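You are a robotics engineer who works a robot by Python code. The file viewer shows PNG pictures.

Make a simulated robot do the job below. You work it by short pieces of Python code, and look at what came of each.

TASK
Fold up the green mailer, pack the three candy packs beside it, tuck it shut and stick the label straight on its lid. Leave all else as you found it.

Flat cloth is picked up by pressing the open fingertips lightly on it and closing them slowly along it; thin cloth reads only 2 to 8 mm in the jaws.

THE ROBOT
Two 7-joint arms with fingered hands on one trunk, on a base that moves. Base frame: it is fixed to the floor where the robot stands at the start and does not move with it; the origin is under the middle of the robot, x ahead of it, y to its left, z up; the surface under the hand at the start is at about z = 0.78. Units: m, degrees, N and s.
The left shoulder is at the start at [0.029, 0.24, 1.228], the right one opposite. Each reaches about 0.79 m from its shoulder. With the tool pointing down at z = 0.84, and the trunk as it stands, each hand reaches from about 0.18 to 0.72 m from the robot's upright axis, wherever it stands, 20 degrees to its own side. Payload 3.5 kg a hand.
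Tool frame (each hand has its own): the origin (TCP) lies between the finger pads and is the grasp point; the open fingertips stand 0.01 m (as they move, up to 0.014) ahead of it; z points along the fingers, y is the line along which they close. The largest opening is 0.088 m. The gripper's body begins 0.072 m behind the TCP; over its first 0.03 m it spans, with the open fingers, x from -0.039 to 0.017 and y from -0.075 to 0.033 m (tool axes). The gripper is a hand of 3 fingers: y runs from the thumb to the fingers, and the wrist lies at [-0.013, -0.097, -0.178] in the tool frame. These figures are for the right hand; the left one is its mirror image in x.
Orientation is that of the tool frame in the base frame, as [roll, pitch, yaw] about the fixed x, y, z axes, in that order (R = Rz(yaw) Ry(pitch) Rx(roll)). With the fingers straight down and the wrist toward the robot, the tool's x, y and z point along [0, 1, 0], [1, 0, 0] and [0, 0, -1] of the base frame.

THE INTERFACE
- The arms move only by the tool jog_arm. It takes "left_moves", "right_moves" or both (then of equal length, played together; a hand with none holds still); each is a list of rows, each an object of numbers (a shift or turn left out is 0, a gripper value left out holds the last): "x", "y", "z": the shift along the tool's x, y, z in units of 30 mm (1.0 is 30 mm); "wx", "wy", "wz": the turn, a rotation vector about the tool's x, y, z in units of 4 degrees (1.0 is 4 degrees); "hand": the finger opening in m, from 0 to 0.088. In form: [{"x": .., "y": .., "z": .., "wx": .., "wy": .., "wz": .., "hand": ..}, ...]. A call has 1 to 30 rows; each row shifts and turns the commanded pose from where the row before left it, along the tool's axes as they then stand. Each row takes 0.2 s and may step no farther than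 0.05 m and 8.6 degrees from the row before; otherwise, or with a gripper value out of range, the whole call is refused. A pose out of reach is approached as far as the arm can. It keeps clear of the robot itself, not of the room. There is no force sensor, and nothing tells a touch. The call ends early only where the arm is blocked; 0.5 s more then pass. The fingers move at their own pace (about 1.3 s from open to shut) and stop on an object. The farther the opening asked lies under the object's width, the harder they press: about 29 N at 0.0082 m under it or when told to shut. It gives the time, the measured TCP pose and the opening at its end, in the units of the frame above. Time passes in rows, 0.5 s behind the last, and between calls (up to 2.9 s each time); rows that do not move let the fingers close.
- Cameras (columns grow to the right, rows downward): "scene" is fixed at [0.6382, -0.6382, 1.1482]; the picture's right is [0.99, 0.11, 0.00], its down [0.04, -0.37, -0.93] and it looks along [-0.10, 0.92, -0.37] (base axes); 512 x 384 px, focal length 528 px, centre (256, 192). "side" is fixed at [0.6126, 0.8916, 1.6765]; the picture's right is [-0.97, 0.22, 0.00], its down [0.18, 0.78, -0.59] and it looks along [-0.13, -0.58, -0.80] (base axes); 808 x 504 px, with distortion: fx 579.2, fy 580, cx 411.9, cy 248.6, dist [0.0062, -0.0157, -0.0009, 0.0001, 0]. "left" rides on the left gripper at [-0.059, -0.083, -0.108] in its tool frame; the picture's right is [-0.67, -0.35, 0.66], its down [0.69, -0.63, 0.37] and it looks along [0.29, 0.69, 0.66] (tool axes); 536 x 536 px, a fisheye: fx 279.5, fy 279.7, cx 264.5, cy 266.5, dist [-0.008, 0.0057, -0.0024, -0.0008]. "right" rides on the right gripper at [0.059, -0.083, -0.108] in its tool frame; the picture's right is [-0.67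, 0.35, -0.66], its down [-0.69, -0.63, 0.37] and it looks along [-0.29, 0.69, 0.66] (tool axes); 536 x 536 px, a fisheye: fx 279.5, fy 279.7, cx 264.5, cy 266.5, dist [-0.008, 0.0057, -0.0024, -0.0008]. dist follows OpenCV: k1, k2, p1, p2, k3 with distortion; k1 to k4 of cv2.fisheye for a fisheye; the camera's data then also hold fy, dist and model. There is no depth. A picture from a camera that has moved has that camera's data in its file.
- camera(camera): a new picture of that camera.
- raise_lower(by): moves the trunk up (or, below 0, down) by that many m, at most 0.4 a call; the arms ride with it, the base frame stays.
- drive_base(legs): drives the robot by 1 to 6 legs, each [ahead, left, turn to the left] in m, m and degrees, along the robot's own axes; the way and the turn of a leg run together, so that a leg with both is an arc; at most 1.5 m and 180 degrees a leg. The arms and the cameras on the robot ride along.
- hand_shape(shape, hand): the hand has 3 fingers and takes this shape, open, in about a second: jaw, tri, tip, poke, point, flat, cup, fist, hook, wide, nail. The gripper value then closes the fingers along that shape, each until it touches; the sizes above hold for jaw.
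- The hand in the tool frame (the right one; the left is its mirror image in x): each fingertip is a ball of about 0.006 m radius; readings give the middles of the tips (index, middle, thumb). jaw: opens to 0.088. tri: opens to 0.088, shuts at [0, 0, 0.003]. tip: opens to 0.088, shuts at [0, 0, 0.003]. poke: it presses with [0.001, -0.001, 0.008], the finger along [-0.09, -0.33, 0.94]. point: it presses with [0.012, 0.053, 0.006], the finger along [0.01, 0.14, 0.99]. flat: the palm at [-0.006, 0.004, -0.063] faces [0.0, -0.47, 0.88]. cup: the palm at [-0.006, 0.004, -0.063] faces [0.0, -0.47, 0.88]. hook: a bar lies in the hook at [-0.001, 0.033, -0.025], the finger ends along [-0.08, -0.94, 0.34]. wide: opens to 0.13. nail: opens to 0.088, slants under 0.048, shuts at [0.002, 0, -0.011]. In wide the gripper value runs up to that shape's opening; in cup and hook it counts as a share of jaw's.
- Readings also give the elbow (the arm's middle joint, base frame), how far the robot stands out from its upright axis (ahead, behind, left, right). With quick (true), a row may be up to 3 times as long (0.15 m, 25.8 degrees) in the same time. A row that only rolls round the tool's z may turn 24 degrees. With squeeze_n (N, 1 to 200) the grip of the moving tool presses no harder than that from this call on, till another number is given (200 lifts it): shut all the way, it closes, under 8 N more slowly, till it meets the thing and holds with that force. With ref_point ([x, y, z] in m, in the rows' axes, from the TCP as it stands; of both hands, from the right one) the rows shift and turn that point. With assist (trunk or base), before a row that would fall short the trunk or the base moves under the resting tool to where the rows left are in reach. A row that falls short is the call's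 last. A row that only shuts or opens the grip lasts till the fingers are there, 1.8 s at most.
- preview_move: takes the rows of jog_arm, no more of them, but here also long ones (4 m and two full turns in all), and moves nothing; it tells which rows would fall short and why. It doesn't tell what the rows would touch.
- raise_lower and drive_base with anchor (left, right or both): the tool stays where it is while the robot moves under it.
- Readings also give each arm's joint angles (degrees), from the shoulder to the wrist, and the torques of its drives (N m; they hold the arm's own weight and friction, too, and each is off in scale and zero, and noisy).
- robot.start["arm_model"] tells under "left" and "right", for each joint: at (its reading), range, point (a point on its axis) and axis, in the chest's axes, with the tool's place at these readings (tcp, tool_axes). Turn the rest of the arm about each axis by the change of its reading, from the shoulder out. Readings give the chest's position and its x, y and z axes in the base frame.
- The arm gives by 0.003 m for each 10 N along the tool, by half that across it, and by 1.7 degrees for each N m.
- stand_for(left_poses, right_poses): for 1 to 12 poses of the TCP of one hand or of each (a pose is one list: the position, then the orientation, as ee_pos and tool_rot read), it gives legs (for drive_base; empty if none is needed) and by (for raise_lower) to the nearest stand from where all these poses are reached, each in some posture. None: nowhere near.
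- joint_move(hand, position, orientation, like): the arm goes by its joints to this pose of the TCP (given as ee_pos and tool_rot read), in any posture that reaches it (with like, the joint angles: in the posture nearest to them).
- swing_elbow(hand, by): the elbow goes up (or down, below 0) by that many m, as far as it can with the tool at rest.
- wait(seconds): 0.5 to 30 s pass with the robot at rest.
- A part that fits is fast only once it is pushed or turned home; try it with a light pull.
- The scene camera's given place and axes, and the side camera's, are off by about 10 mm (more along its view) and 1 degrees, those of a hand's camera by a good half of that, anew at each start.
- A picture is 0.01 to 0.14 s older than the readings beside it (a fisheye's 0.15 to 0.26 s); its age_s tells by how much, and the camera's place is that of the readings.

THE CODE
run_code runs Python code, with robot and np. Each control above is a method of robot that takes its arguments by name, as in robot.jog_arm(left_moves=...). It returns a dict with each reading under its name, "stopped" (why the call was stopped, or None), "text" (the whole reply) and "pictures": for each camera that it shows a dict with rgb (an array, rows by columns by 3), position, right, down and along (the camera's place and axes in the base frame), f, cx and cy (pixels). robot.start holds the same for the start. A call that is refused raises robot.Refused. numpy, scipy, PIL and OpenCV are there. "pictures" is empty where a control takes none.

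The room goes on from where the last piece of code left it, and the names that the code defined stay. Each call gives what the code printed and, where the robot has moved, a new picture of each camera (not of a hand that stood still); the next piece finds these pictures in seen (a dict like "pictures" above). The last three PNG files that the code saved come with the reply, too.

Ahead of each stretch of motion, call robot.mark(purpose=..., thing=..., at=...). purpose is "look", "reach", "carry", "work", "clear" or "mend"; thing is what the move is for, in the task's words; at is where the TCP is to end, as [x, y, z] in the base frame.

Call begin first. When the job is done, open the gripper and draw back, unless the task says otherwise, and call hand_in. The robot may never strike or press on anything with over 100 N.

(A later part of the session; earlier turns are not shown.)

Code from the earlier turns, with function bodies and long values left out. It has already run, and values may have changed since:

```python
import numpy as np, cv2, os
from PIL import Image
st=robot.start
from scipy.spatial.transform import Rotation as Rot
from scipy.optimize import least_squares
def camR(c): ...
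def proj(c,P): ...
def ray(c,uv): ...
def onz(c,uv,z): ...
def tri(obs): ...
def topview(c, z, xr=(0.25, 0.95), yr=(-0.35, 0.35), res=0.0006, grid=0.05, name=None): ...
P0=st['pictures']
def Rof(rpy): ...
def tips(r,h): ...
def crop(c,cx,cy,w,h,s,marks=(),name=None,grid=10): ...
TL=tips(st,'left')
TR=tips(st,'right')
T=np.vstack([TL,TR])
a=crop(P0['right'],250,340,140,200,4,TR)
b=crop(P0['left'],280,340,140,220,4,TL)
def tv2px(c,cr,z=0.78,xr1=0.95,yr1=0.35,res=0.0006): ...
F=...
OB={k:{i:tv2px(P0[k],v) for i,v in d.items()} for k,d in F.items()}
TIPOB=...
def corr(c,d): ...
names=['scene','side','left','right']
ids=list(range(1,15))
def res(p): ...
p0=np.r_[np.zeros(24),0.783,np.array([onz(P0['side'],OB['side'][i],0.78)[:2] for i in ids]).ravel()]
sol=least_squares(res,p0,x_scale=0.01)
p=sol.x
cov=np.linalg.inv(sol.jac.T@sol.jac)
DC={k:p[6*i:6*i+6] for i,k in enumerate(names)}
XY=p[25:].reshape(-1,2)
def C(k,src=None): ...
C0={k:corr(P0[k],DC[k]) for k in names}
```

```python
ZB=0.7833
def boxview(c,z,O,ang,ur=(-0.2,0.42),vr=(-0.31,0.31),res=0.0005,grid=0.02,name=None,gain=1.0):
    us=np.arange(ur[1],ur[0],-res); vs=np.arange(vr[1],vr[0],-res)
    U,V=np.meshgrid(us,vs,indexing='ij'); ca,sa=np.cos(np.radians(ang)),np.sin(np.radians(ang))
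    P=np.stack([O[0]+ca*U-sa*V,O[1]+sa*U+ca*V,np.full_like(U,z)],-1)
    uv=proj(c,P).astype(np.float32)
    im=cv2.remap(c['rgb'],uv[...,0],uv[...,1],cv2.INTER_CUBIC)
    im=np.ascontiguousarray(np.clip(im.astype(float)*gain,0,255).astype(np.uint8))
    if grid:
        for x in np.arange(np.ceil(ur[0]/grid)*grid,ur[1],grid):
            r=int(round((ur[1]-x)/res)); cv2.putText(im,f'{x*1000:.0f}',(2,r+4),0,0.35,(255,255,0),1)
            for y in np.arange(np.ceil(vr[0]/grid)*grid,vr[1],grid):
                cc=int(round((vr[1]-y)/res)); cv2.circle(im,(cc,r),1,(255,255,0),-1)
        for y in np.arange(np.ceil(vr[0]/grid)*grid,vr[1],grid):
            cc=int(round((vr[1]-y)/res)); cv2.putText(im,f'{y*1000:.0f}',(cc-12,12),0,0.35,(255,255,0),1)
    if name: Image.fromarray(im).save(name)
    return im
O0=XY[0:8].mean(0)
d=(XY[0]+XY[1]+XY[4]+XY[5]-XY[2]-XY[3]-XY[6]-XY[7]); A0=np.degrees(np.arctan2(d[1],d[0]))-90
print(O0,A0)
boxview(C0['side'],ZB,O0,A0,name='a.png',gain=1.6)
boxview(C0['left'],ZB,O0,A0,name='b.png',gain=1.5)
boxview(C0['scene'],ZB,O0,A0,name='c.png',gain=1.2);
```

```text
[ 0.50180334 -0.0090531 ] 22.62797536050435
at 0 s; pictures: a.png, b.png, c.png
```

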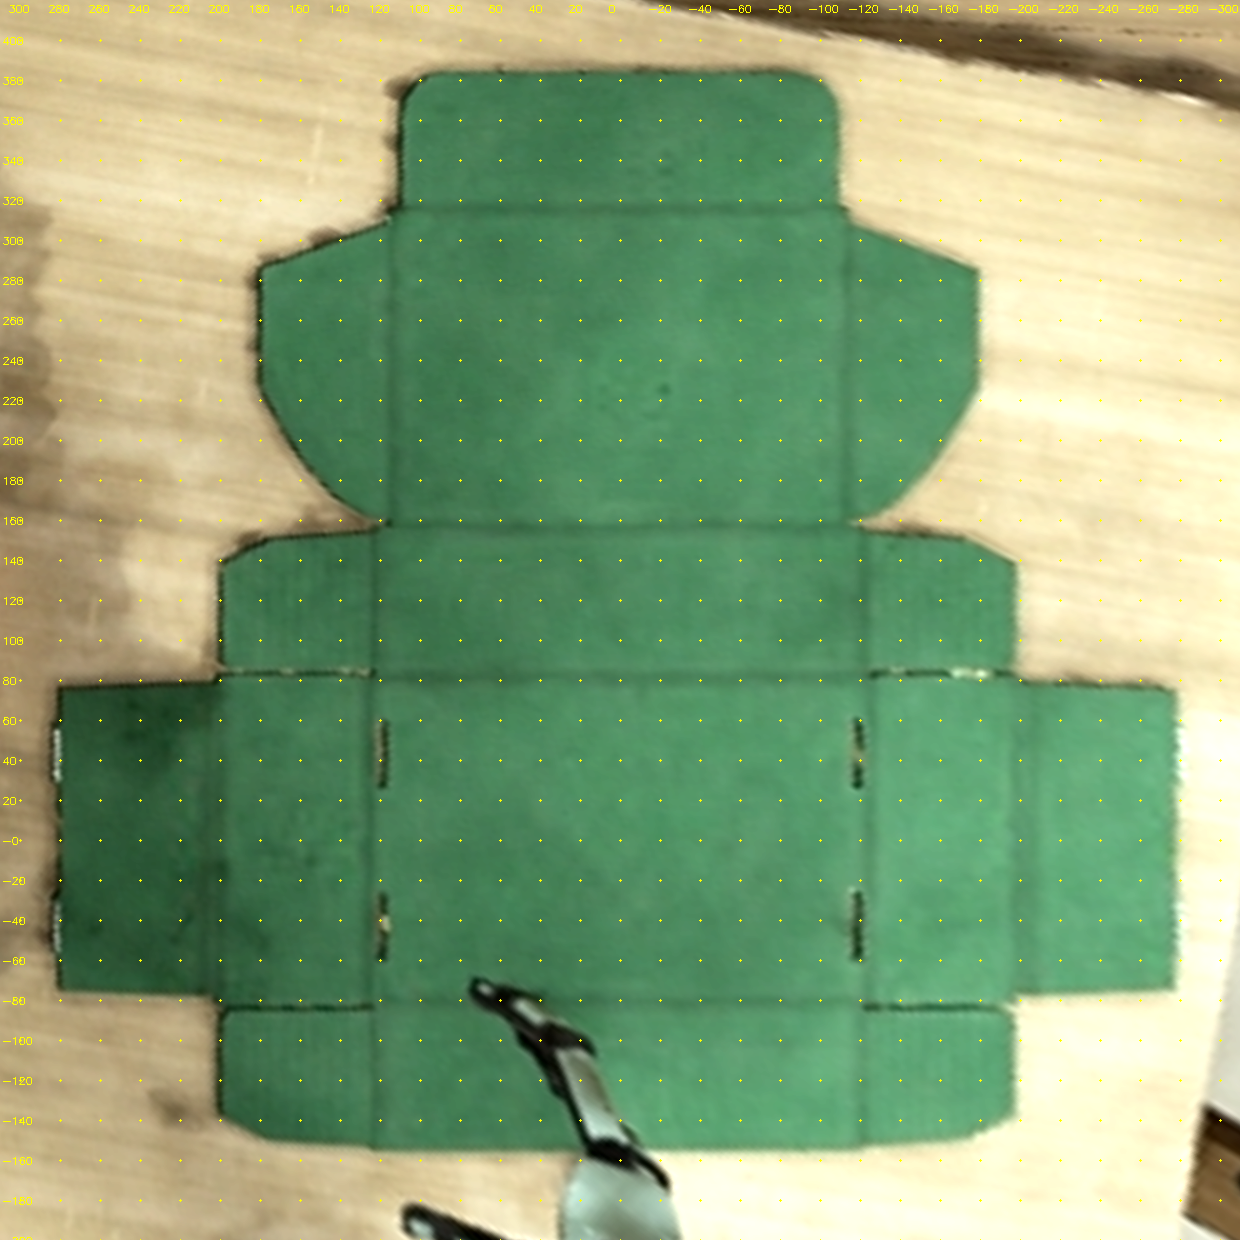

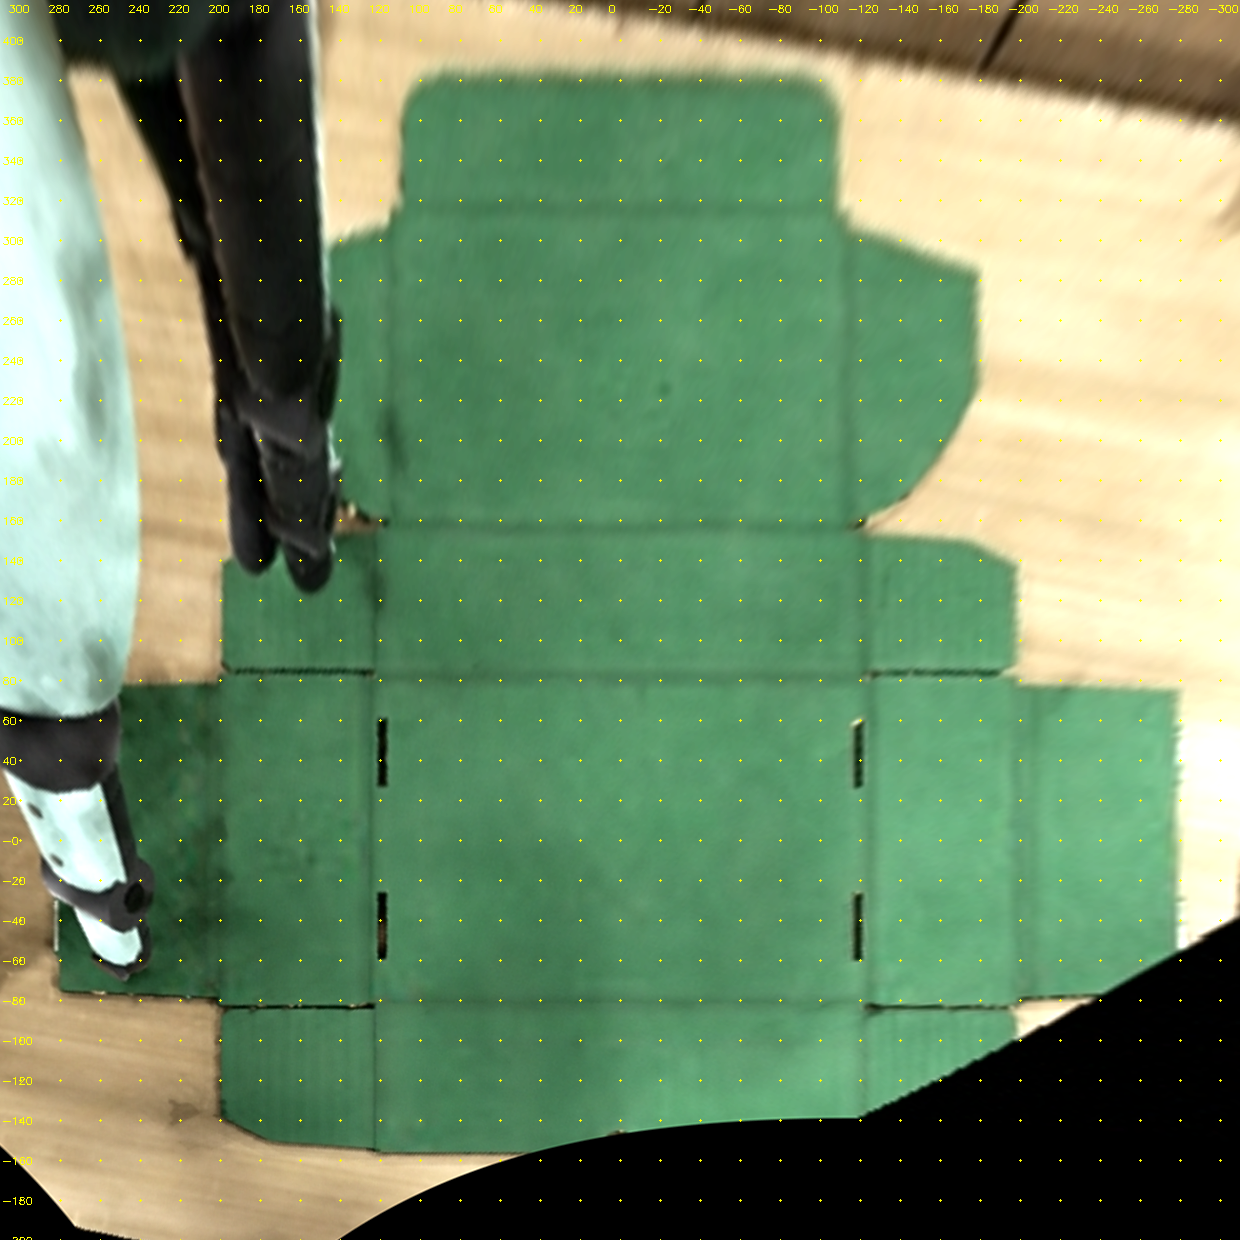

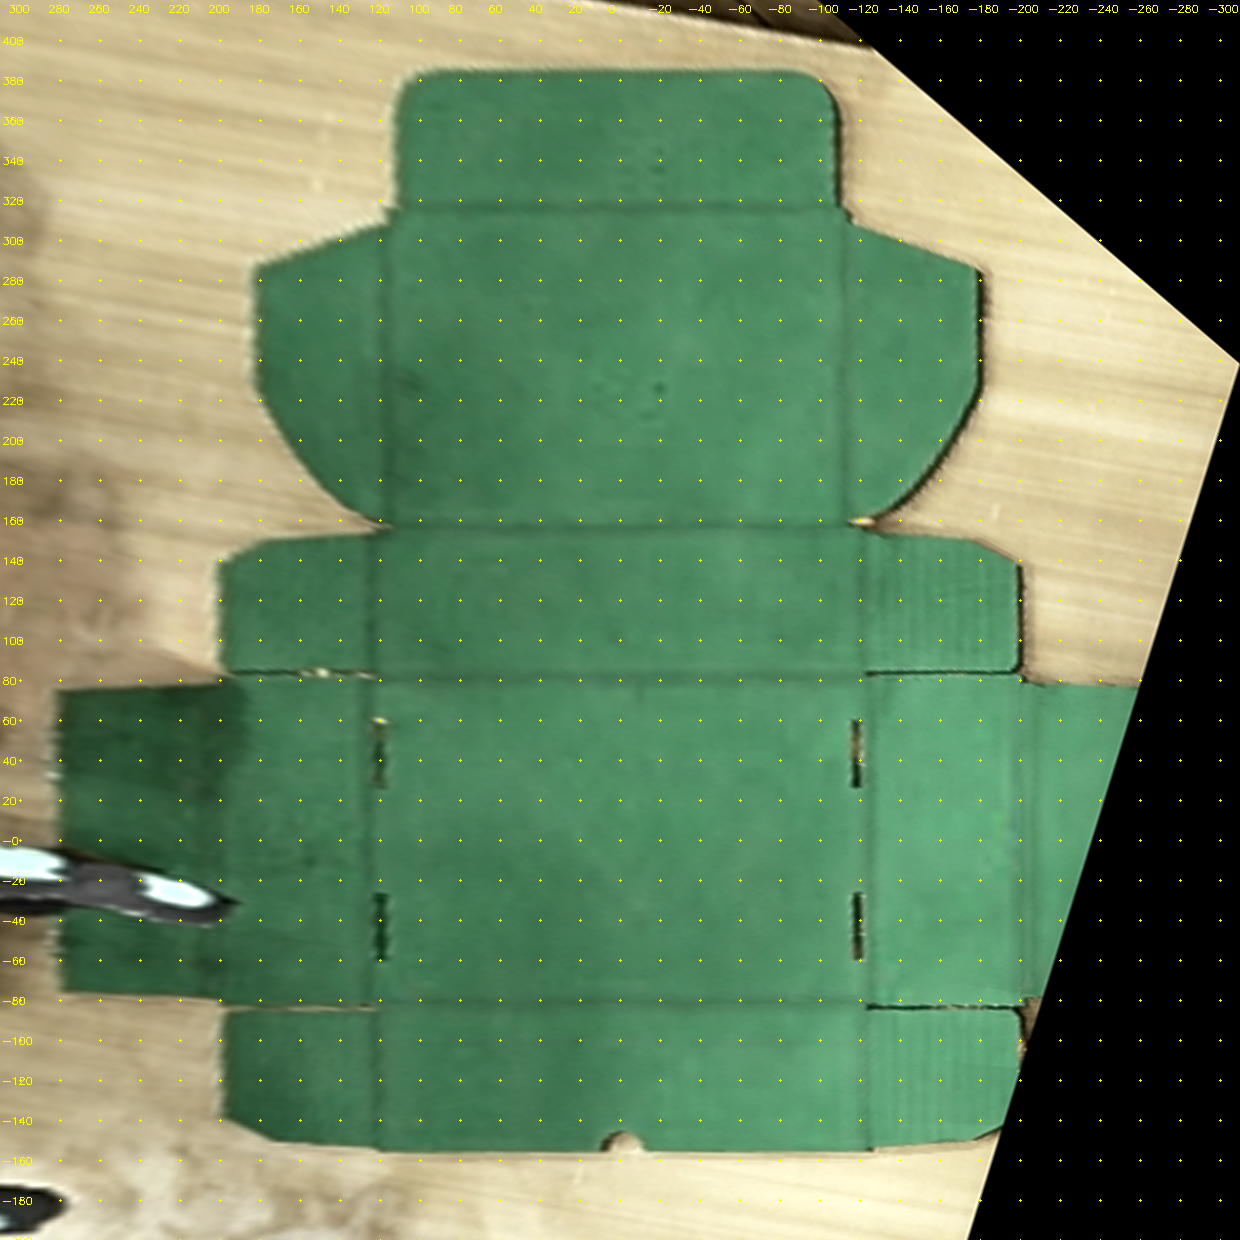

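```python
boxview(C0['side'],0.781,O0,A0,ur=(-0.45,0.5),vr=(-0.4,0.9),res=0.001,grid=0.05,name='a.png',gain=1.4)
def toolview(c,pos,R,x=0.0,yr=(-0.2,0.1),zr=(-0.24,0.03),res=0.0003,name=None,grid=0.01):
    ys=np.arange(yr[0],yr[1],res); zs=np.arange(zr[0],zr[1],res)
    Z,Y=np.meshgrid(zs,ys,indexing='ij'); P=np.array(pos)+np.stack([np.full_like(Y,x),Y,Z],-1)@R.T
    uv=proj(c,P).astype(np.float32); im=np.ascontiguousarray(cv2.remap(c['rgb'],uv[...,0],uv[...,1],cv2.INTER_CUBIC))
    for z in np.arange(np.ceil(zr[0]/grid)*grid,zr[1],grid):
        r=int(round((z-zr[0])/res)); cv2.putText(im,f'{z*1000:.0f}',(2,r+4),0,0.35,(255,0,0),1)
        for y in np.arange(np.ceil(yr[0]/grid)*grid,yr[1],grid):
            cc=int(round((y-yr[0])/res)); cv2.circle(im,(cc,r),1,(255,0,0),-1)
    for y in np.arange(np.ceil(yr[0]/grid)*grid,yr[1],grid):
        cc=int(round((y-yr[0])/res)); cv2.putText(im,f'{y*1000:.0f}',(cc-12,12),0,0.3,(255,0,0),1)
    if name: Image.fromarray(im).save(name)
    return im
toolview(C0['scene'],st['right_ee_pos'],Rof(st['right_tool_rot']),name='b.png')
crop(C0['side'],520,360,440,290,3,name='c.png');
```

```text
at 0 s; pictures: a.png, b.png, c.png
```

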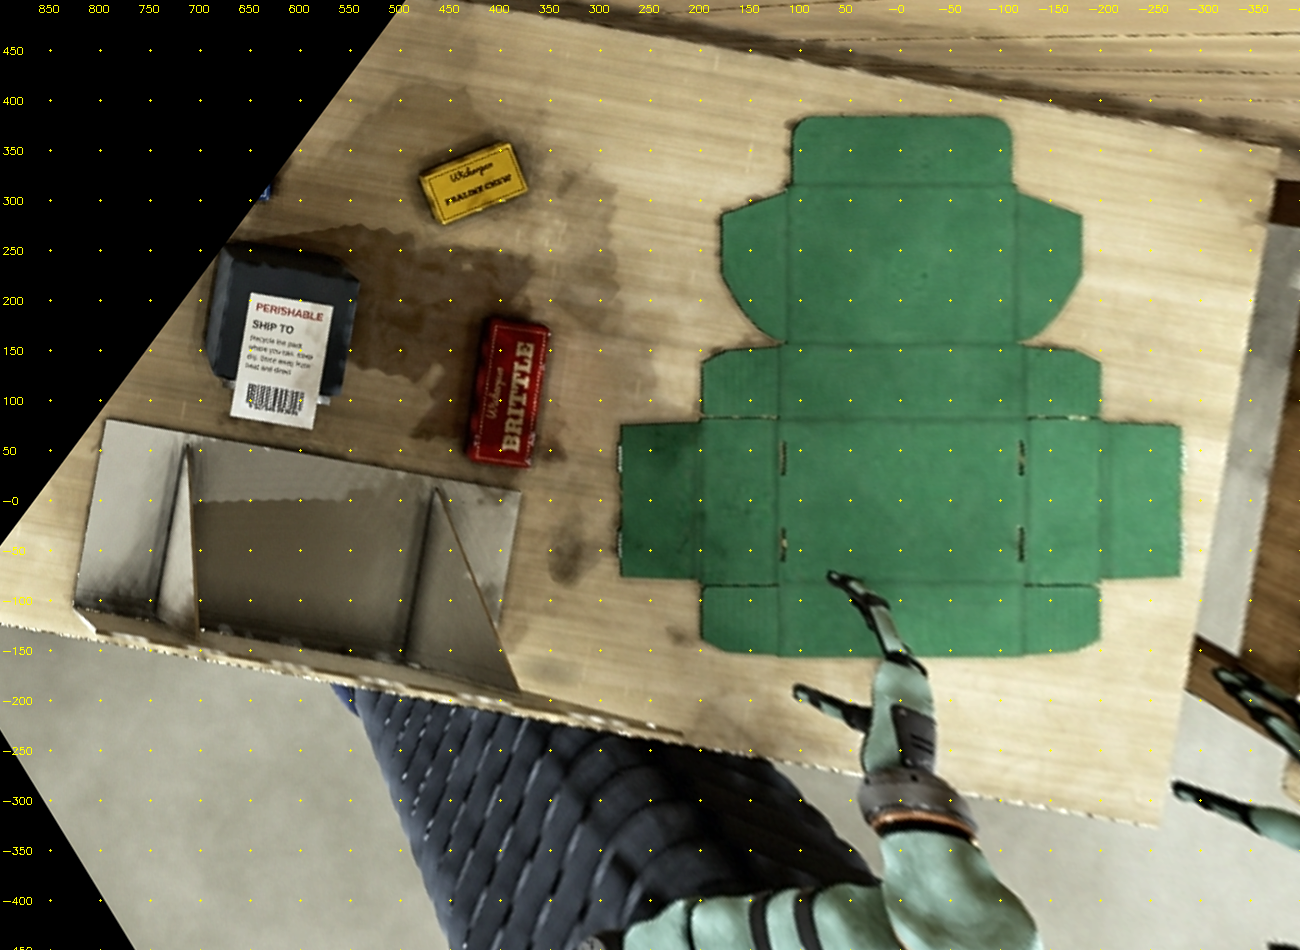

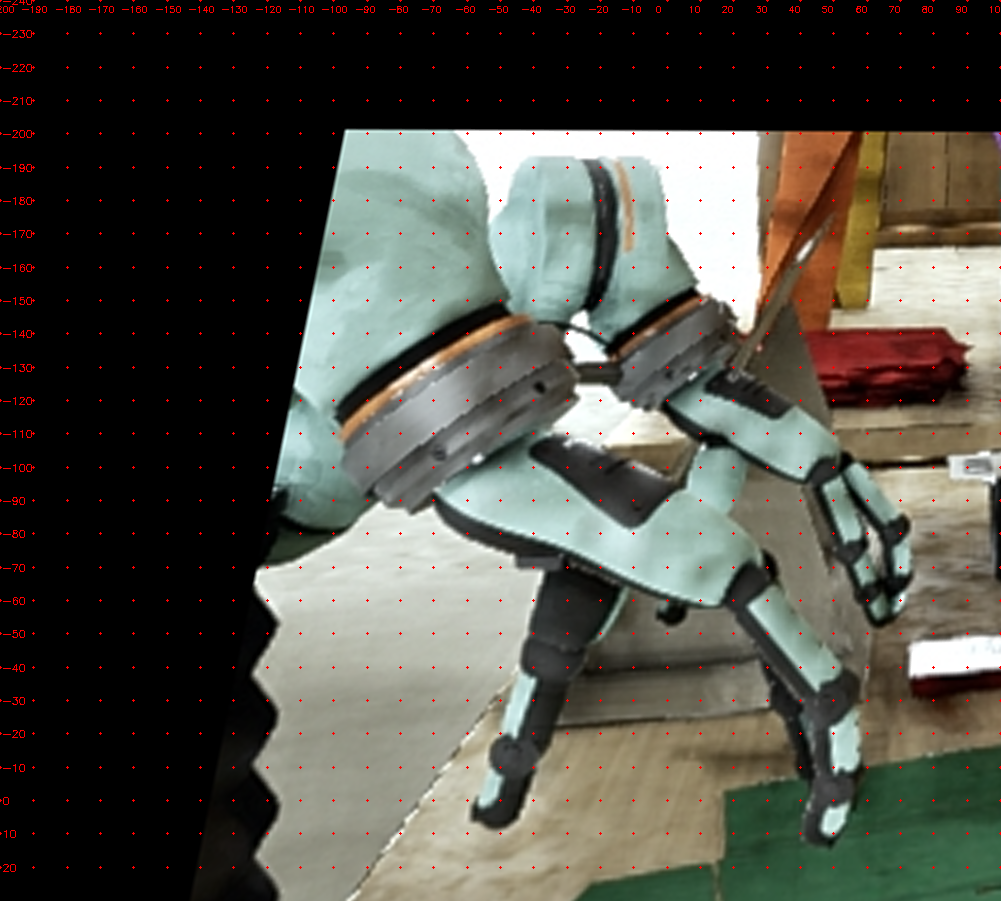

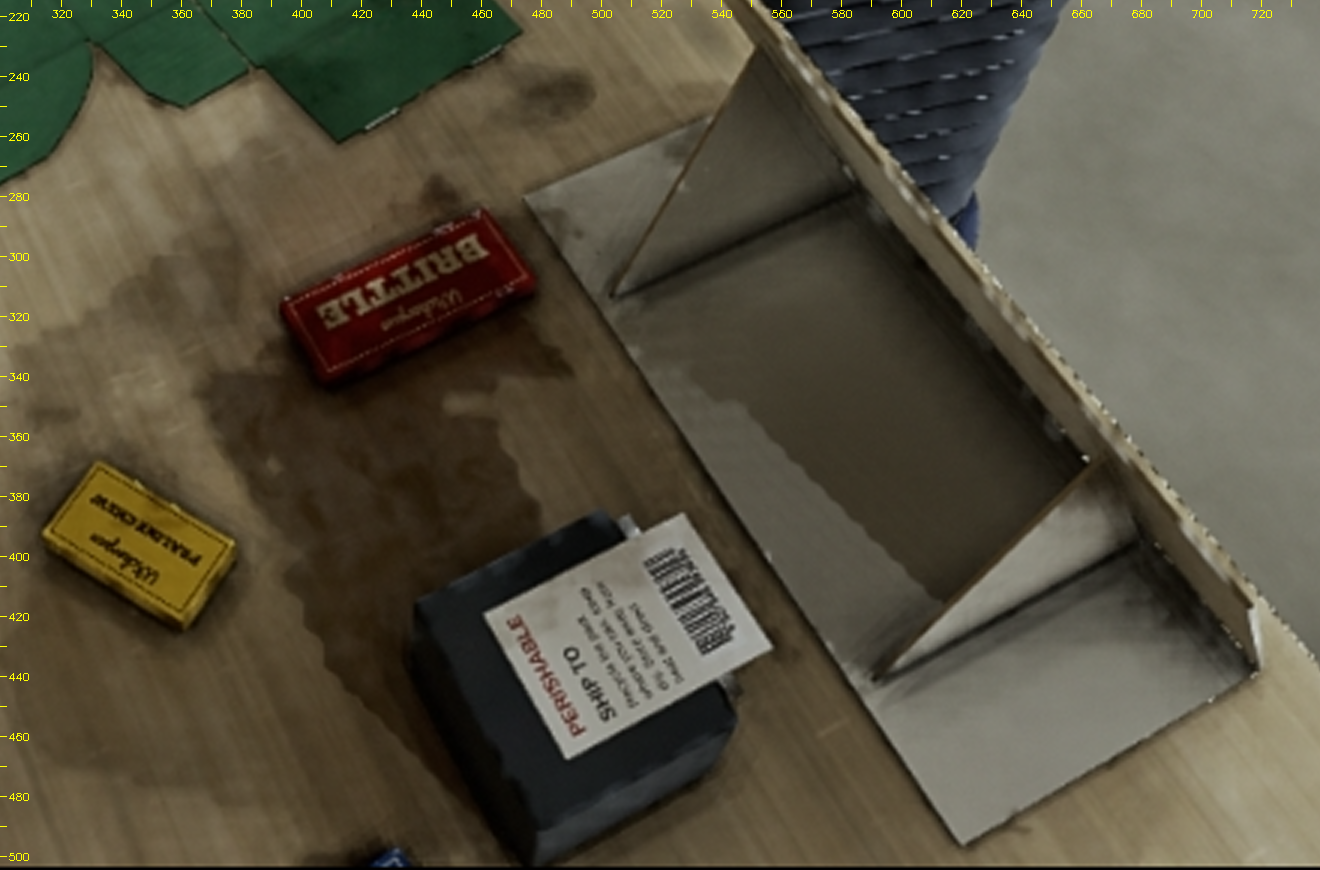

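```python
crop(C0['scene'],150,100,120,200,6,name='a.png')
crop(C0['side'],540,210,140,140,7,name='b.png')
crop(C0['scene'],260,135,170,100,8,name='c.png');
```

```text
at 0 s; pictures: a.png, b.png, c.png
```

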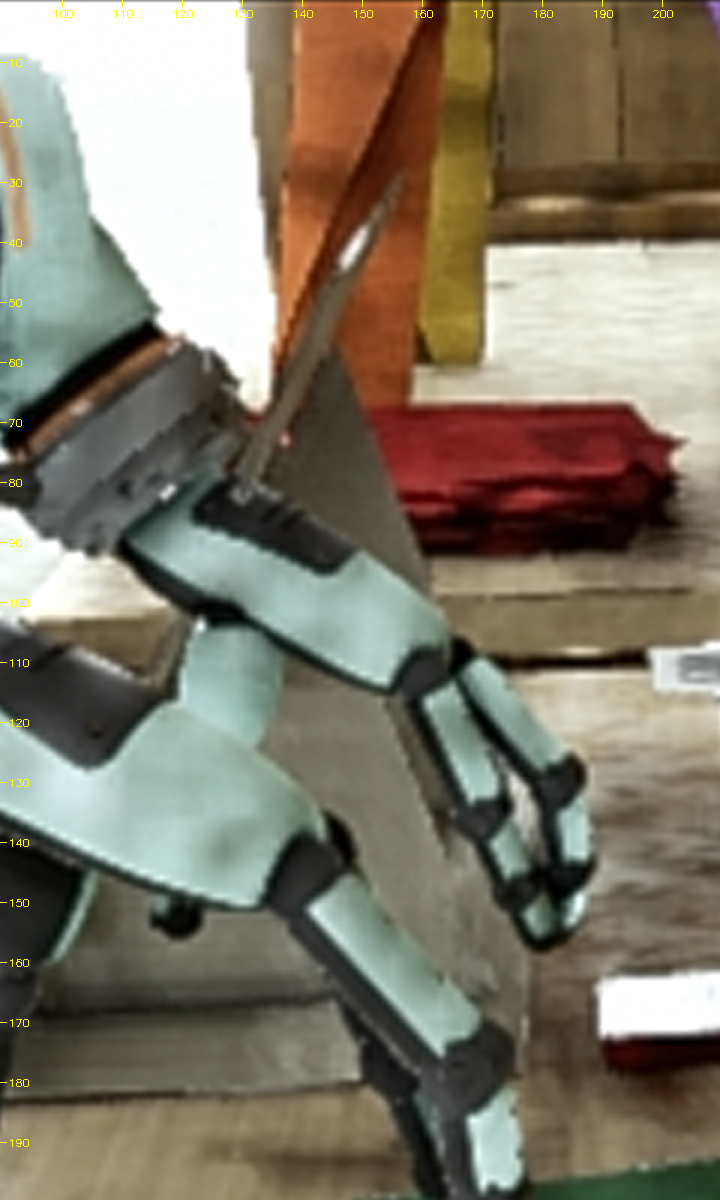

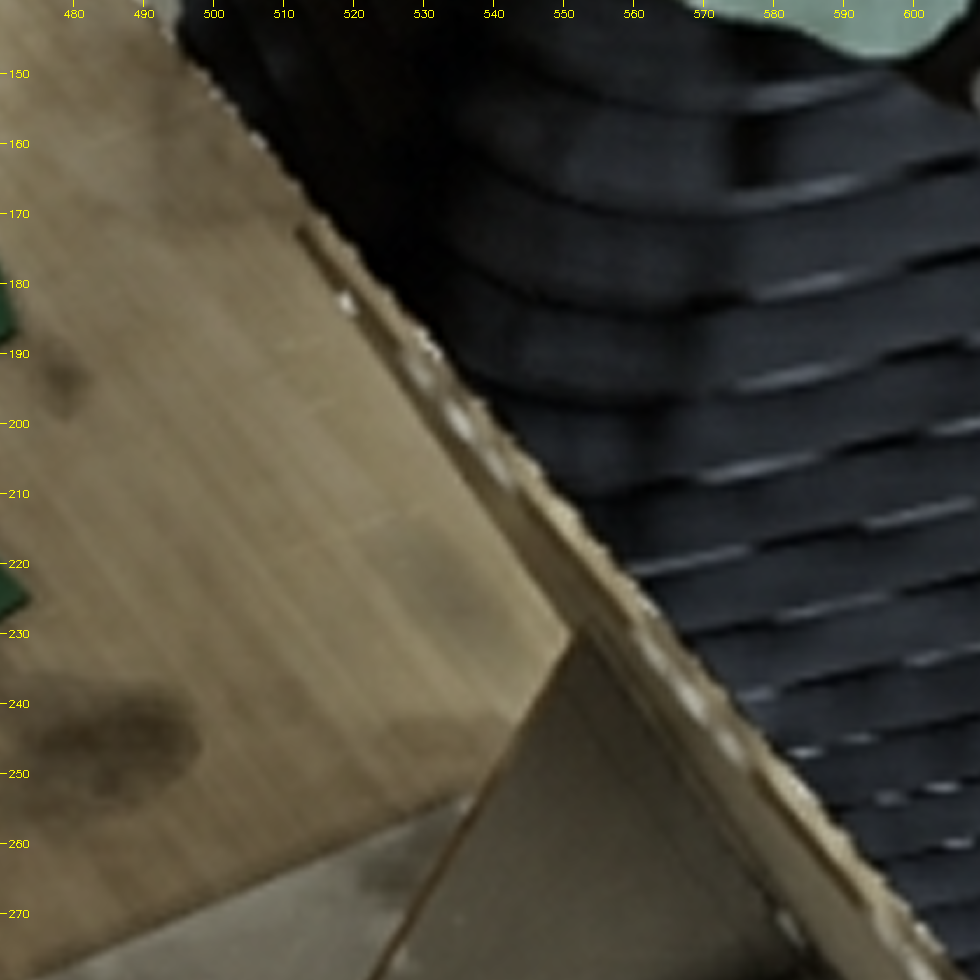

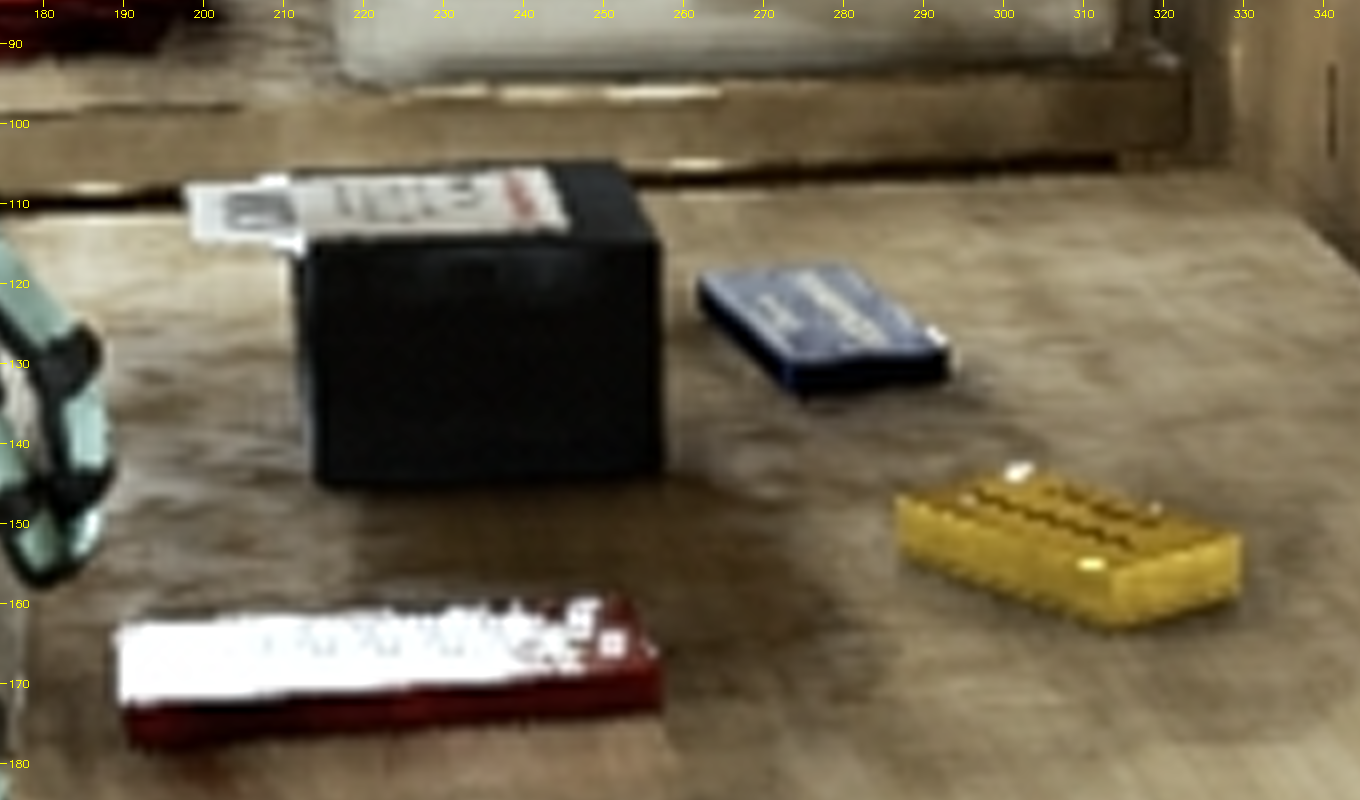

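```python
def Rz(a): return Rot.from_euler('z',a,degrees=True).as_matrix()
BOX={'O':np.array([O0[0],O0[1],0.0]),'A':A0}
def B2W(p): return BOX['O']+np.asarray(p,float)@Rz(BOX['A']).T
def W2B(P): return (np.asarray(P,float)-BOX['O'])@Rz(BOX['A'])
np.set_printoptions(precision=4,suppress=True,linewidth=150)
def t2(n,a,b):
    P,e=tri([(C0['scene'],a),(C0['side'],b)]); print(n,P,W2B(P),e); return P
t2('sign top near',(157,28),(512.5,172))
t2('gusset top',(145,57),(552,229))
t2('sign foot near',(176.5,180),(474.5,280.5))
t2('label near-left-front',(198.7,114.8),(527.5,385.5))
t2('label far front',(197.7,107.7),(557,431))
t2('label near back',(245.7,113.3),(461,419))
t2('label far back',(242.3,105.8),(488.5,467.5))
t2('red a',(190,172.5),(461.5,284))
t2('red b',(257,167.5),(392.5,314.5))
t2('yel a',(313.5,155.5),(345,374))
t2('yel a2',(313.5,155.5),(333,368))
t2('yel b',(329.7,151.5),(314,394))
t2('yel c',(286.5,146.5),(378,396))
t2('blue',(273,130),(432,497))
for uv in [(262,118.7),(281.5,117.7),(293,128.5),(273,130)]: print(onz(C0['scene'],uv,0.797))
AM=st['arm_model']
def fk_chest(h,q,full=False):
    m=AM[h]; R=np.eye(3); t=np.zeros(3); pts=[]; axs=[]
    for i in range(7):
        p=np.array(m['point'][i]); a=np.array(m['axis'][i]); a=a/np.linalg.norm(a)
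        pts.append(R@p+t); axs.append(R@a)
        Ri=Rot.from_rotvec(a*np.radians(q[i]-m['at'][i])).as_matrix()
        t=R@(p-Ri@p)+t; R=R@Ri
    pos=R@np.array(m['tcp'])+t; Rt=R@np.array(m['tool_axes']).T
    return (pos,Rt,np.array(pts),np.array(axs)) if full else (pos,Rt)
def chest_of(r): return np.array(r['chest position']),np.array(r['chest axes']).T
def fk(h,q,ch):
    pos,Rt,pts,axs=fk_chest(h,q,True); cp,cR=ch
    return cp+cR@pos,cR@Rt,cp+pts@cR.T,axs@cR.T
ch0=chest_of(st)
for h in ['left','right']:
    pos,Rt,pts,axs=fk(h,st[h+'_joint angles'],ch0); print(h,pos,st[h+'_ee_pos']); print(pts); print(np.linalg.norm(pts[3]-pts[1]),np.linalg.norm(pts[5]-pts[3]))
print(st['text'])
```

```text
sign top near [0.3396 0.3657 1.0775] [-0.0055  0.4083  1.0775] [array([-0.8, -0.5]), array([-0.8,  0.8])]
gusset top [0.2922 0.4305 1.0145] [-0.0243  0.4864  1.0145] [array([0., 0.]), array([0.1, 0. ])]
sign foot near [0.3627 0.3449 0.7801] [0.0078 0.3802 0.7801] [array([-0.3, -0.1]), array([-0.2,  0.1])]
label near-left-front [0.3631 0.5894 0.8565] [0.1022 0.6058 0.8565] [array([0.2, 0.1]), array([ 0.4, -0.2])]
label far front [0.3458 0.6638 0.8564] [0.1149 0.6811 0.8564] [array([0.6, 0.2]), array([ 1. , -0.5])]
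label near back [0.4742 0.6144 0.856 ] [0.2144 0.5861 0.856 ] [array([0.1, 0. ]), array([ 0.2, -0.1])]
label far back [0.4569 0.6888 0.8575] [0.2271 0.6614 0.8575] [array([0.4, 0.1]), array([ 0.7, -0.3])]
red a [0.3905 0.3543 0.7935] [0.0371 0.3782 0.7935] [array([0.2, 0.1]), array([ 0.3, -0.1])]
red b [0.5255 0.3875 0.7963] [0.1744 0.3569 0.7963] [array([0.3, 0.1]), array([ 0.4, -0.1])]
yel a [0.6334 0.477  0.7961] [0.3085 0.3981 0.7961] [array([-3.6, -0. ]), array([-4.8,  1.1])]
yel a2 [0.6419 0.4641 0.8005] [0.3113 0.3828 0.8005] [array([0.3, 0. ]), array([ 0.4, -0.1])]
yel b [0.6781 0.5002 0.7991] [0.3587 0.4022 0.7991] [array([ 0.4, -0. ]), array([ 0.6, -0.1])]
yel c [0.5801 0.5282 0.8   ] [0.2789 0.4658 0.8   ] [array([0.5, 0. ]), array([ 0.8, -0.2])]
blue [0.5361 0.6926 0.7937] [0.3017 0.6345 0.7937] [array([0.4, 0.1]), array([ 0.8, -0.3])]
[0.4962 0.7981 0.797 ]
[0.55  0.813 0.797]
[0.5869 0.6991 0.797 ]
[0.5359 0.681  0.797 ]
left [0.3806 0.1325 0.9091] [0.3826, 0.1327, 0.9084]
[[0.0277 0.1725 1.2281]
 [0.0283 0.2399 1.2281]
 [0.0251 0.2255 1.139 ]
 [0.0456 0.1841 0.9313]
 [0.133  0.1658 0.9661]
 [0.2838 0.145  1.087 ]
 [0.3169 0.1451 1.0431]]
0.30249483415380335 0.28730014135582865
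right [ 0.4393 -0.1541  0.9449] [0.4418, -0.1532, 0.943]
[[ 0.0277 -0.1735  1.2281]
 [ 0.0333 -0.2407  1.2285]
 [ 0.0511 -0.2282  1.1408]
 [ 0.1202 -0.194   0.9425]
 [ 0.2046 -0.1811  0.9863]
 [ 0.3424 -0.1665  1.1227]
 [ 0.3755 -0.1666  1.0788]]
0.3025558554343757 0.2874014441922429
time_s: 0.0
left_ee_pos: [0.3826, 0.1327, 0.9084]
left_tool_rot: [-179.9, 0.0, 90.0]
left_gripper_width: 0.0877
left_shape: jaw
left_fingertips: [[-0.0057, 0.0491, 0.0021], [0.0093, 0.05, 0.003], [-0.0003, -0.0498, 0.0012]]
left_joint angles: [1.6, -9.2, -15.1, 128.6, 19.7, -112.0, 42.7]
left_joint torques: [4.25, -2.91, -1.14, 4.45, -0.04, 0.27, -0.04]
left_elbow: [0.0465, 0.1862, 0.9332]
right_ee_pos: [0.4418, -0.1532, 0.943]
right_tool_rot: [-179.8, -0.1, 90.0]
right_gripper_width: 0.0876
right_shape: jaw
right_fingertips: [[0.0052, 0.0489, 0.0018], [-0.0093, 0.0501, 0.003], [-0.0005, -0.0499, 0.0008]]
right_joint angles: [16.3, -7.3, -5.4, 122.1, 29.7, -120.8, 45.7]
right_joint torques: [7.21, -1.57, -0.9, 4.44, 0.03, 0.28, 0.07]
right_elbow: [0.1201, -0.193, 0.9427]
trunk travel left (down, up): [-0.305, 0.15]
robot x, y, heading: [-0.0004, -0.0029, 0.2]
stands out: [0.505, 0.23, 0.302, 0.304]
chest position: [-0.0105, -0.0006, 1.2294]
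chest axes: [[0.9981, 0.0, -0.0624], [0.0, 1.0, 0.0001], [0.0624, -0.0001, 0.9981]]
at 0 s; pictures: none, as the robot has not moved
```

```python
for uv in [(3,145),(13,160),(18,200),(24,225),(27,250),(15,275),(3,290)]:
    d=ray(C0['scene'],uv); p=C0['scene']['position']; t=-(p[:2]@d[:2])/(d[:2]@d[:2]); print(uv,p+t*d,np.linalg.norm((p+t*d)[:2]))
for uv in [(413,50),(470,118),(505,160),(720,412),(800,500)]: 
    P=onz(C0['side'],uv,0.78); print('edge',P,W2B(P))
def toolR(yaw=0,pitch=0,roll=0,frame=None):
    # yaw: heading of tool y (deg, box frame); pitch>0: fingers swing forward (wrist drops); roll about heading axis
    A=BOX['A'] if frame is None else frame
    R0=np.array([[0,1,0],[1,0,0],[0,0,-1.]]).T
    return Rz(A+yaw)@Rot.from_euler('x',roll,degrees=True).as_matrix()@Rot.from_euler('y',-pitch,degrees=True).as_matrix()@R0
def pose_list(P,R): return [float(x) for x in P]+[float(x) for x in Rot.from_matrix(R).as_euler('xyz',degrees=True)]
tests={'front':([0,0,0],None)}
rp=[pose_list(B2W([-0.14,-0.03,0.79]),toolR(0,15)),pose_list(B2W([0.21,-0.15,0.79]),toolR(49,15)),pose_list(B2W([0,-0.26,0.79]),toolR(90,15))]
lp=[pose_list(B2W([0,0.06,0.79]),toolR(-30,0))]
for sub in [rp[:1],rp[1:2],rp[2:],rp]:
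    r=robot.stand_for(left_poses=lp,right_poses=sub); print(r['text'] if isinstance(r,dict) else r)
for x in [0.6,0.7,0.8,0.9]:
  for z in [0.8,0.6,0.45]:
    r=robot.stand_for(right_poses=[[x,-0.24,z,180,0,90]]); print(x,z,r['text'])
```

```text
(3, 145) [0.1575 0.1012 0.924 ] 0.18719186358194279
(13, 160) [0.1671 0.1047 0.8984] 0.1971458650533188
(18, 200) [0.1632 0.1033 0.8302] 0.19318676496006548
(24, 225) [0.1649 0.1039 0.7849] 0.19487309512944134
(27, 250) [0.1622 0.1029 0.7385] 0.1920683103325458
(15, 275) [0.1377 0.0931 0.6943] 0.16623511775624772
(3, 290) [0.1166 0.0833 0.6694] 0.14334265726948864
edge [ 0.3011 -0.3715  0.78  ] [-0.3247 -0.2574  0.78  ]
edge [ 0.2368 -0.0856  0.78  ] [-0.274   0.0313  0.78  ]
edge [0.204  0.0628 0.78  ] [-0.2473  0.1809  0.78  ]
edge [0.0609 0.6768 0.78  ] [-0.1431  0.8027  0.78  ]
edge [0.0198 0.8233 0.78  ] [-0.1247  0.9537  0.78  ]
legs: []
by: 0.0
legs: [[0.075, -0.075, 0.0], [0.0, 0.0, 30.0]]
by: -0.2
legs: [[0.075, -0.075, 0.0], [0.0, 0.0, 15.0]]
by: -0.2
legs: [[0.0, -0.3, 0.0], [0.0, 0.0, 30.0]]
by: -0.3
0.6 0.8 legs: []
by: -0.1
0.6 0.6 legs: []
by: -0.2
0.6 0.45 legs: []
by: -0.3
0.7 0.8 legs: []
by: -0.3
0.7 0.6 legs: []
by: -0.3
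0.7 0.45 legs: [[0.0, 0.0, 15.0]]
by: -0.3
0.8 0.8 legs: [[0.075, 0.0, 0.0], [0.0, 0.0, 15.0]]
by: -0.2
0.8 0.6 legs: [[0.15, -0.075, 0.0], [0.0, 0.0, 15.0]]
by: -0.2
0.8 0.45 legs: [[0.0, -0.15, 0.0], [0.0, 0.0, 30.0]]
by: -0.3
0.9 0.8 legs: [[0.15, -0.075, 0.0], [0.0, 0.0, 15.0]]
by: -0.2
0.9 0.6 legs: [[0.15, -0.075, 0.0], [0.0, 0.0, 15.0]]
by: -0.2
0.9 0.45 legs: [[0.15, -0.6, 0.0], [0.0, 0.0, 90.0]]
by: -0.3
at 0 s; pictures: scene, side
```

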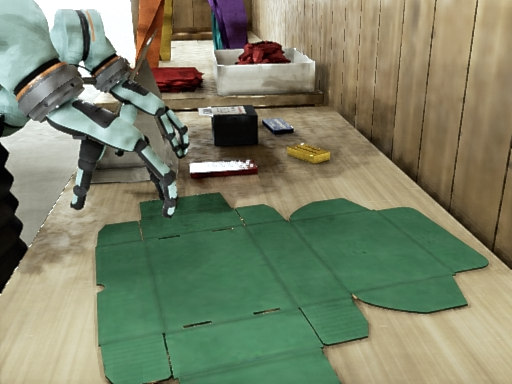

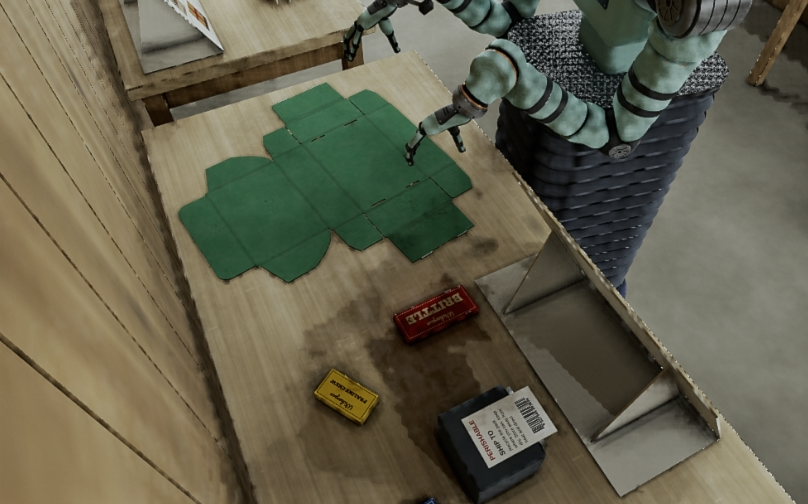

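```python
a=crop(C0['side'],620,180,260,330,3.5,name=None,grid=20)
Image.fromarray(np.clip(a.astype(float)*2.0,0,255).astype(np.uint8)).save('a.png')
for uv in [(626,283),(625,295),(728,65),(715,95),(690,150),(650,230),(630,270),(497,130),(505,35),(540,14),(580,12)]:
    print(uv,[np.round(onz(C0['side'],uv,z)[:2],3).tolist() for z in (0.1,0.25,0.4,0.8,0.92)])
a=crop(C0['right'],340,430,260,210,4,name='b.png',grid=20)
```

```text
(626, 283) [[-0.301, 0.055], [-0.213, 0.135], [-0.126, 0.215], [0.106, 0.428], [0.176, 0.492]]
(625, 295) [[-0.277, 0.096], [-0.192, 0.172], [-0.107, 0.248], [0.119, 0.451], [0.187, 0.511]]
(728, 65) [[-1.255, -0.887], [-1.077, -0.717], [-0.899, -0.547], [-0.423, -0.094], [-0.281, 0.041]]
(715, 95) [[-1.089, -0.717], [-0.926, -0.564], [-0.764, -0.41], [-0.331, -0.0], [-0.201, 0.122]]
(690, 150) [[-0.817, -0.446], [-0.681, -0.319], [-0.544, -0.191], [-0.18, 0.15], [-0.071, 0.252]]
(650, 230) [[-0.48, -0.125], [-0.376, -0.028], [-0.271, 0.069], [0.007, 0.328], [0.09, 0.405]]
(630, 270) [[-0.336, 0.012], [-0.246, 0.096], [-0.155, 0.18], [0.086, 0.404], [0.159, 0.471]]
(497, 130) [[-0.133, -0.737], [-0.062, -0.581], [0.01, -0.426], [0.199, -0.011], [0.256, 0.113]]
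(505, 35) [[-0.379, -1.343], [-0.284, -1.13], [-0.19, -0.916], [0.063, -0.347], [0.138, -0.177]]
(540, 14) [[-0.6, -1.466], [-0.485, -1.241], [-0.369, -1.016], [-0.06, -0.416], [0.033, -0.236]]
(580, 12) [[-0.794, -1.435], [-0.66, -1.212], [-0.525, -0.99], [-0.167, -0.398], [-0.06, -0.22]]
at 0 s; pictures: a.png, b.png
```

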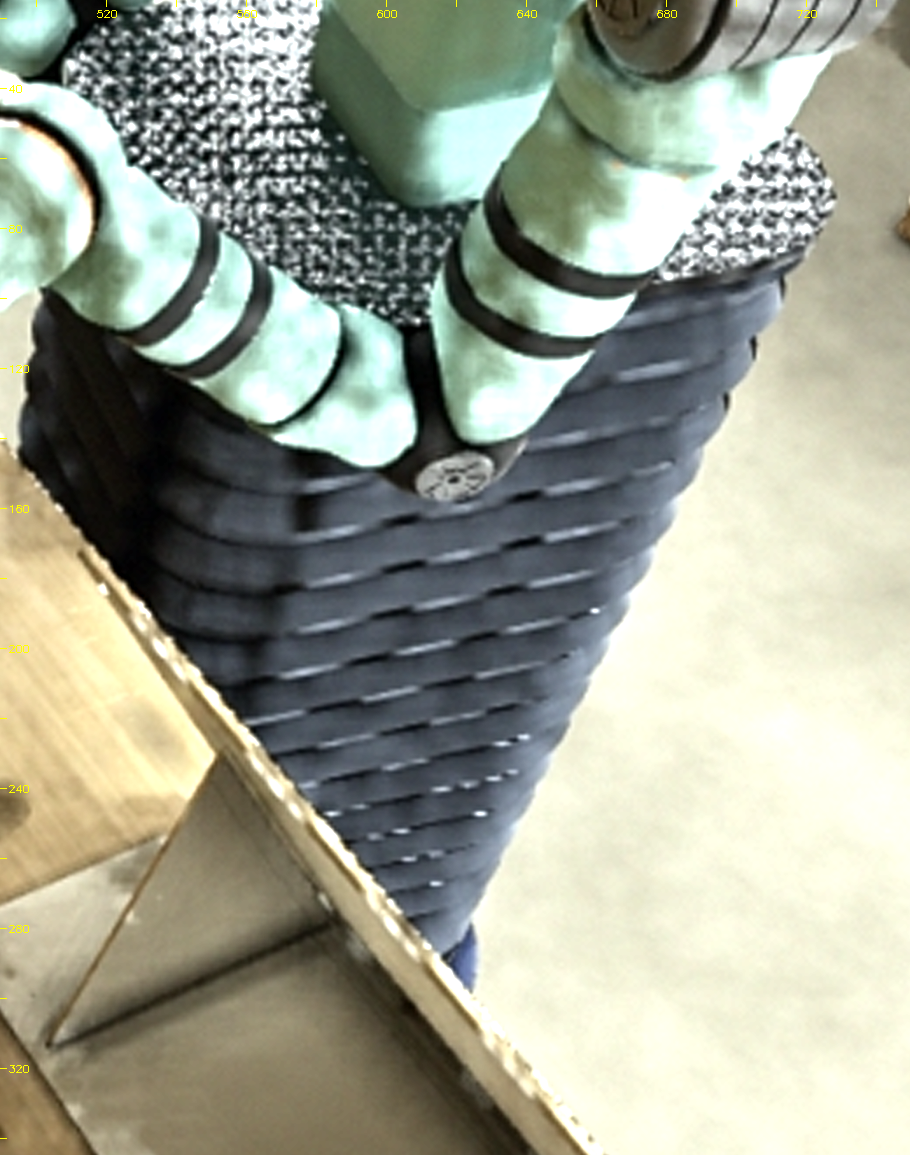

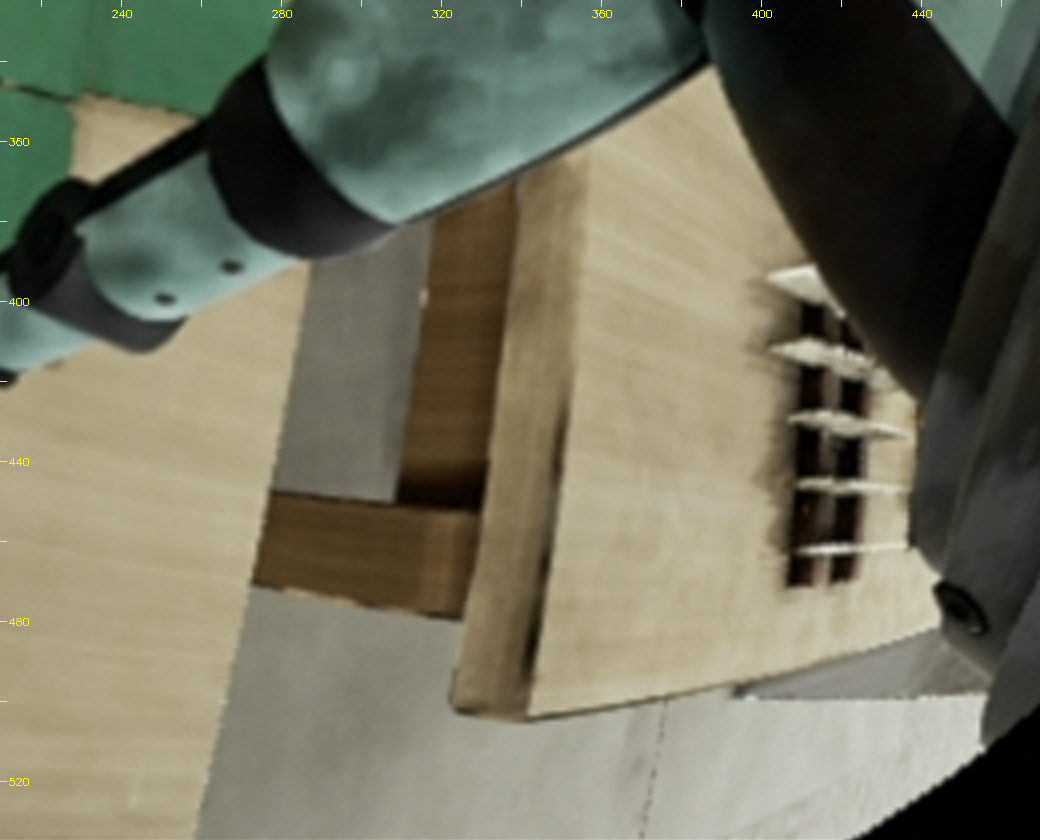

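```python
print(tri([(C0['side'],(375,27)),(C0['right'],(343,504))]))
LAST={'r':st}
def leg_to(x,y,hd,cur=None):
    cx_,cy_,ch_=cur if cur is not None else LAST['r']['robot x, y, heading']
    D=(Rz(-ch_)@np.array([x-cx_,y-cy_,0]))[:2]; th=np.radians(hd-ch_)
    M=np.eye(2) if abs(th)<1e-4 else np.array([[np.sin(th),-(1-np.cos(th))],[1-np.cos(th),np.sin(th)]])/th
    a=np.linalg.solve(M,D); return [float(a[0]),float(a[1]),float(hd-ch_)]
def brief(r):
    LAST['r']=r
    print('t',r['time_s'],'stopped',r['stopped'],'base',r['robot x, y, heading'])
    for h in ['left','right']:
        print(' ',h,'B',W2B(r[h+'_ee_pos']),r[h+'_tool_rot'],'w',r[h+'_gripper_width'],r[h+'_shape'],'q',r[h+'_joint angles'],'elb',W2B(r[h+'_elbow']))
tgt=B2W([-0.51,0.02,0]); leg=leg_to(tgt[0],tgt[1],A0); print(tgt,leg)
robot.mark(purpose='reach',thing='green mailer',at=[0.40,-0.10,0.85])
r=robot.drive_base(legs=[leg]); brief(r)
r=robot.raise_lower(by=-0.07); brief(r)
r=robot.hand_shape(shape='nail',hand='right'); brief(r); print(r['text'])
```

```text
(array([ 0.3812, -0.4597,  0.8166]), [array([-0.2, -4.6]), array([-7.5, -2.1])])
[ 0.0234 -0.1868  0.    ] [-0.013182879445312708, -0.18616555677227298, 22.42797536050435]
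t 3.5 stopped None base [0.0231, -0.19, 22.7]
  left B [-0.1267  0.1484  0.9087] [-179.9, 0.0, 112.4] w 0.0877 jaw q [2.3, -7.0, -16.1, 128.7, 21.5, -113.3, 45.7] elb [-0.4614  0.2173  0.9301]
  right B [-0.0687 -0.138   0.9434] [-179.9, -0.1, 112.5] w 0.0877 jaw q [16.6, -5.4, -6.4, 122.1, 31.5, -121.6, 48.1] elb [-0.3882 -0.1835  0.9412]
t 4.9 stopped None base [0.0231, -0.1898, 22.7]
  left B [-0.1275  0.1494  0.8384] [-180.0, 0.1, 112.4] w 0.0877 jaw q [10.8, 13.4, -26.4, 133.7, 35.8, -122.1, 72.8] elb [-0.4117  0.3136  0.8582]
  right B [-0.0711 -0.1364  0.8743] [180.0, 0.0, 112.3] w 0.0877 jaw q [21.4, 12.1, -16.3, 127.4, 46.6, -128.1, 70.9] elb [-0.3559 -0.2708  0.8686]
t 5.8 stopped None base [0.0231, -0.1898, 22.7]
  left B [-0.1267  0.1485  0.8372] [-179.9, 0.1, 112.4] w 0.0877 jaw q [10.8, 13.3, -26.4, 133.5, 35.8, -122.0, 72.7] elb [-0.4117  0.3136  0.8582]
  right B [-0.0695 -0.1368  0.8731] [-179.9, 0.0, 112.5] w 0.0881 nail q [21.4, 12.2, -16.3, 127.2, 46.5, -127.9, 70.8] elb [-0.3559 -0.2708  0.8686]
time_s: 5.8
left_ee_pos: [0.3277, 0.0793, 0.8372]
left_tool_rot: [-179.9, 0.1, 112.4]
left_gripper_width: 0.0877
left_shape: jaw
left_fingertips: [[-0.0057, 0.0491, 0.0021], [0.0093, 0.05, 0.003], [-0.0003, -0.0498, 0.0012]]
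left_joint angles: [10.8, 13.3, -26.4, 133.5, 35.8, -122.0, 72.7]
left_joint torques: [4.79, 0.33, 1.09, 4.29, -0.16, 0.18, -0.05]
left_elbow: [0.0011, 0.122, 0.8582]
right_ee_pos: [0.4903, -0.1621, 0.8731]
right_tool_rot: [-179.9, 0.0, 112.5]
right_gripper_width: 0.0881
right_shape: nail
right_fingertips: [[0.001, 0.0495, 0.002], [-0.0065, -0.0025, -0.038], [-0.0005, -0.0499, 0.0008]]
right_joint angles: [21.4, 12.2, -16.3, 127.2, 46.5, -127.9, 70.8]
right_joint torques: [7.3, 0.93, 1.32, 3.9, -0.15, 0.22, 0.04]
right_elbow: [0.2775, -0.3959, 0.8686]
trunk travel left (down, up): [-0.234, 0.22]
robot x, y, heading: [0.0231, -0.1898, 22.7]
stands out: [0.498, 0.251, 0.362, 0.349]
chest position: [0.0334, -0.1835, 1.1576]
chest axes: [[0.9162, 0.3787, -0.1309], [-0.382, 0.9241, 0.0], [0.121, 0.05, 0.9914]]
at 6 s; pictures: scene, right, left, side
```

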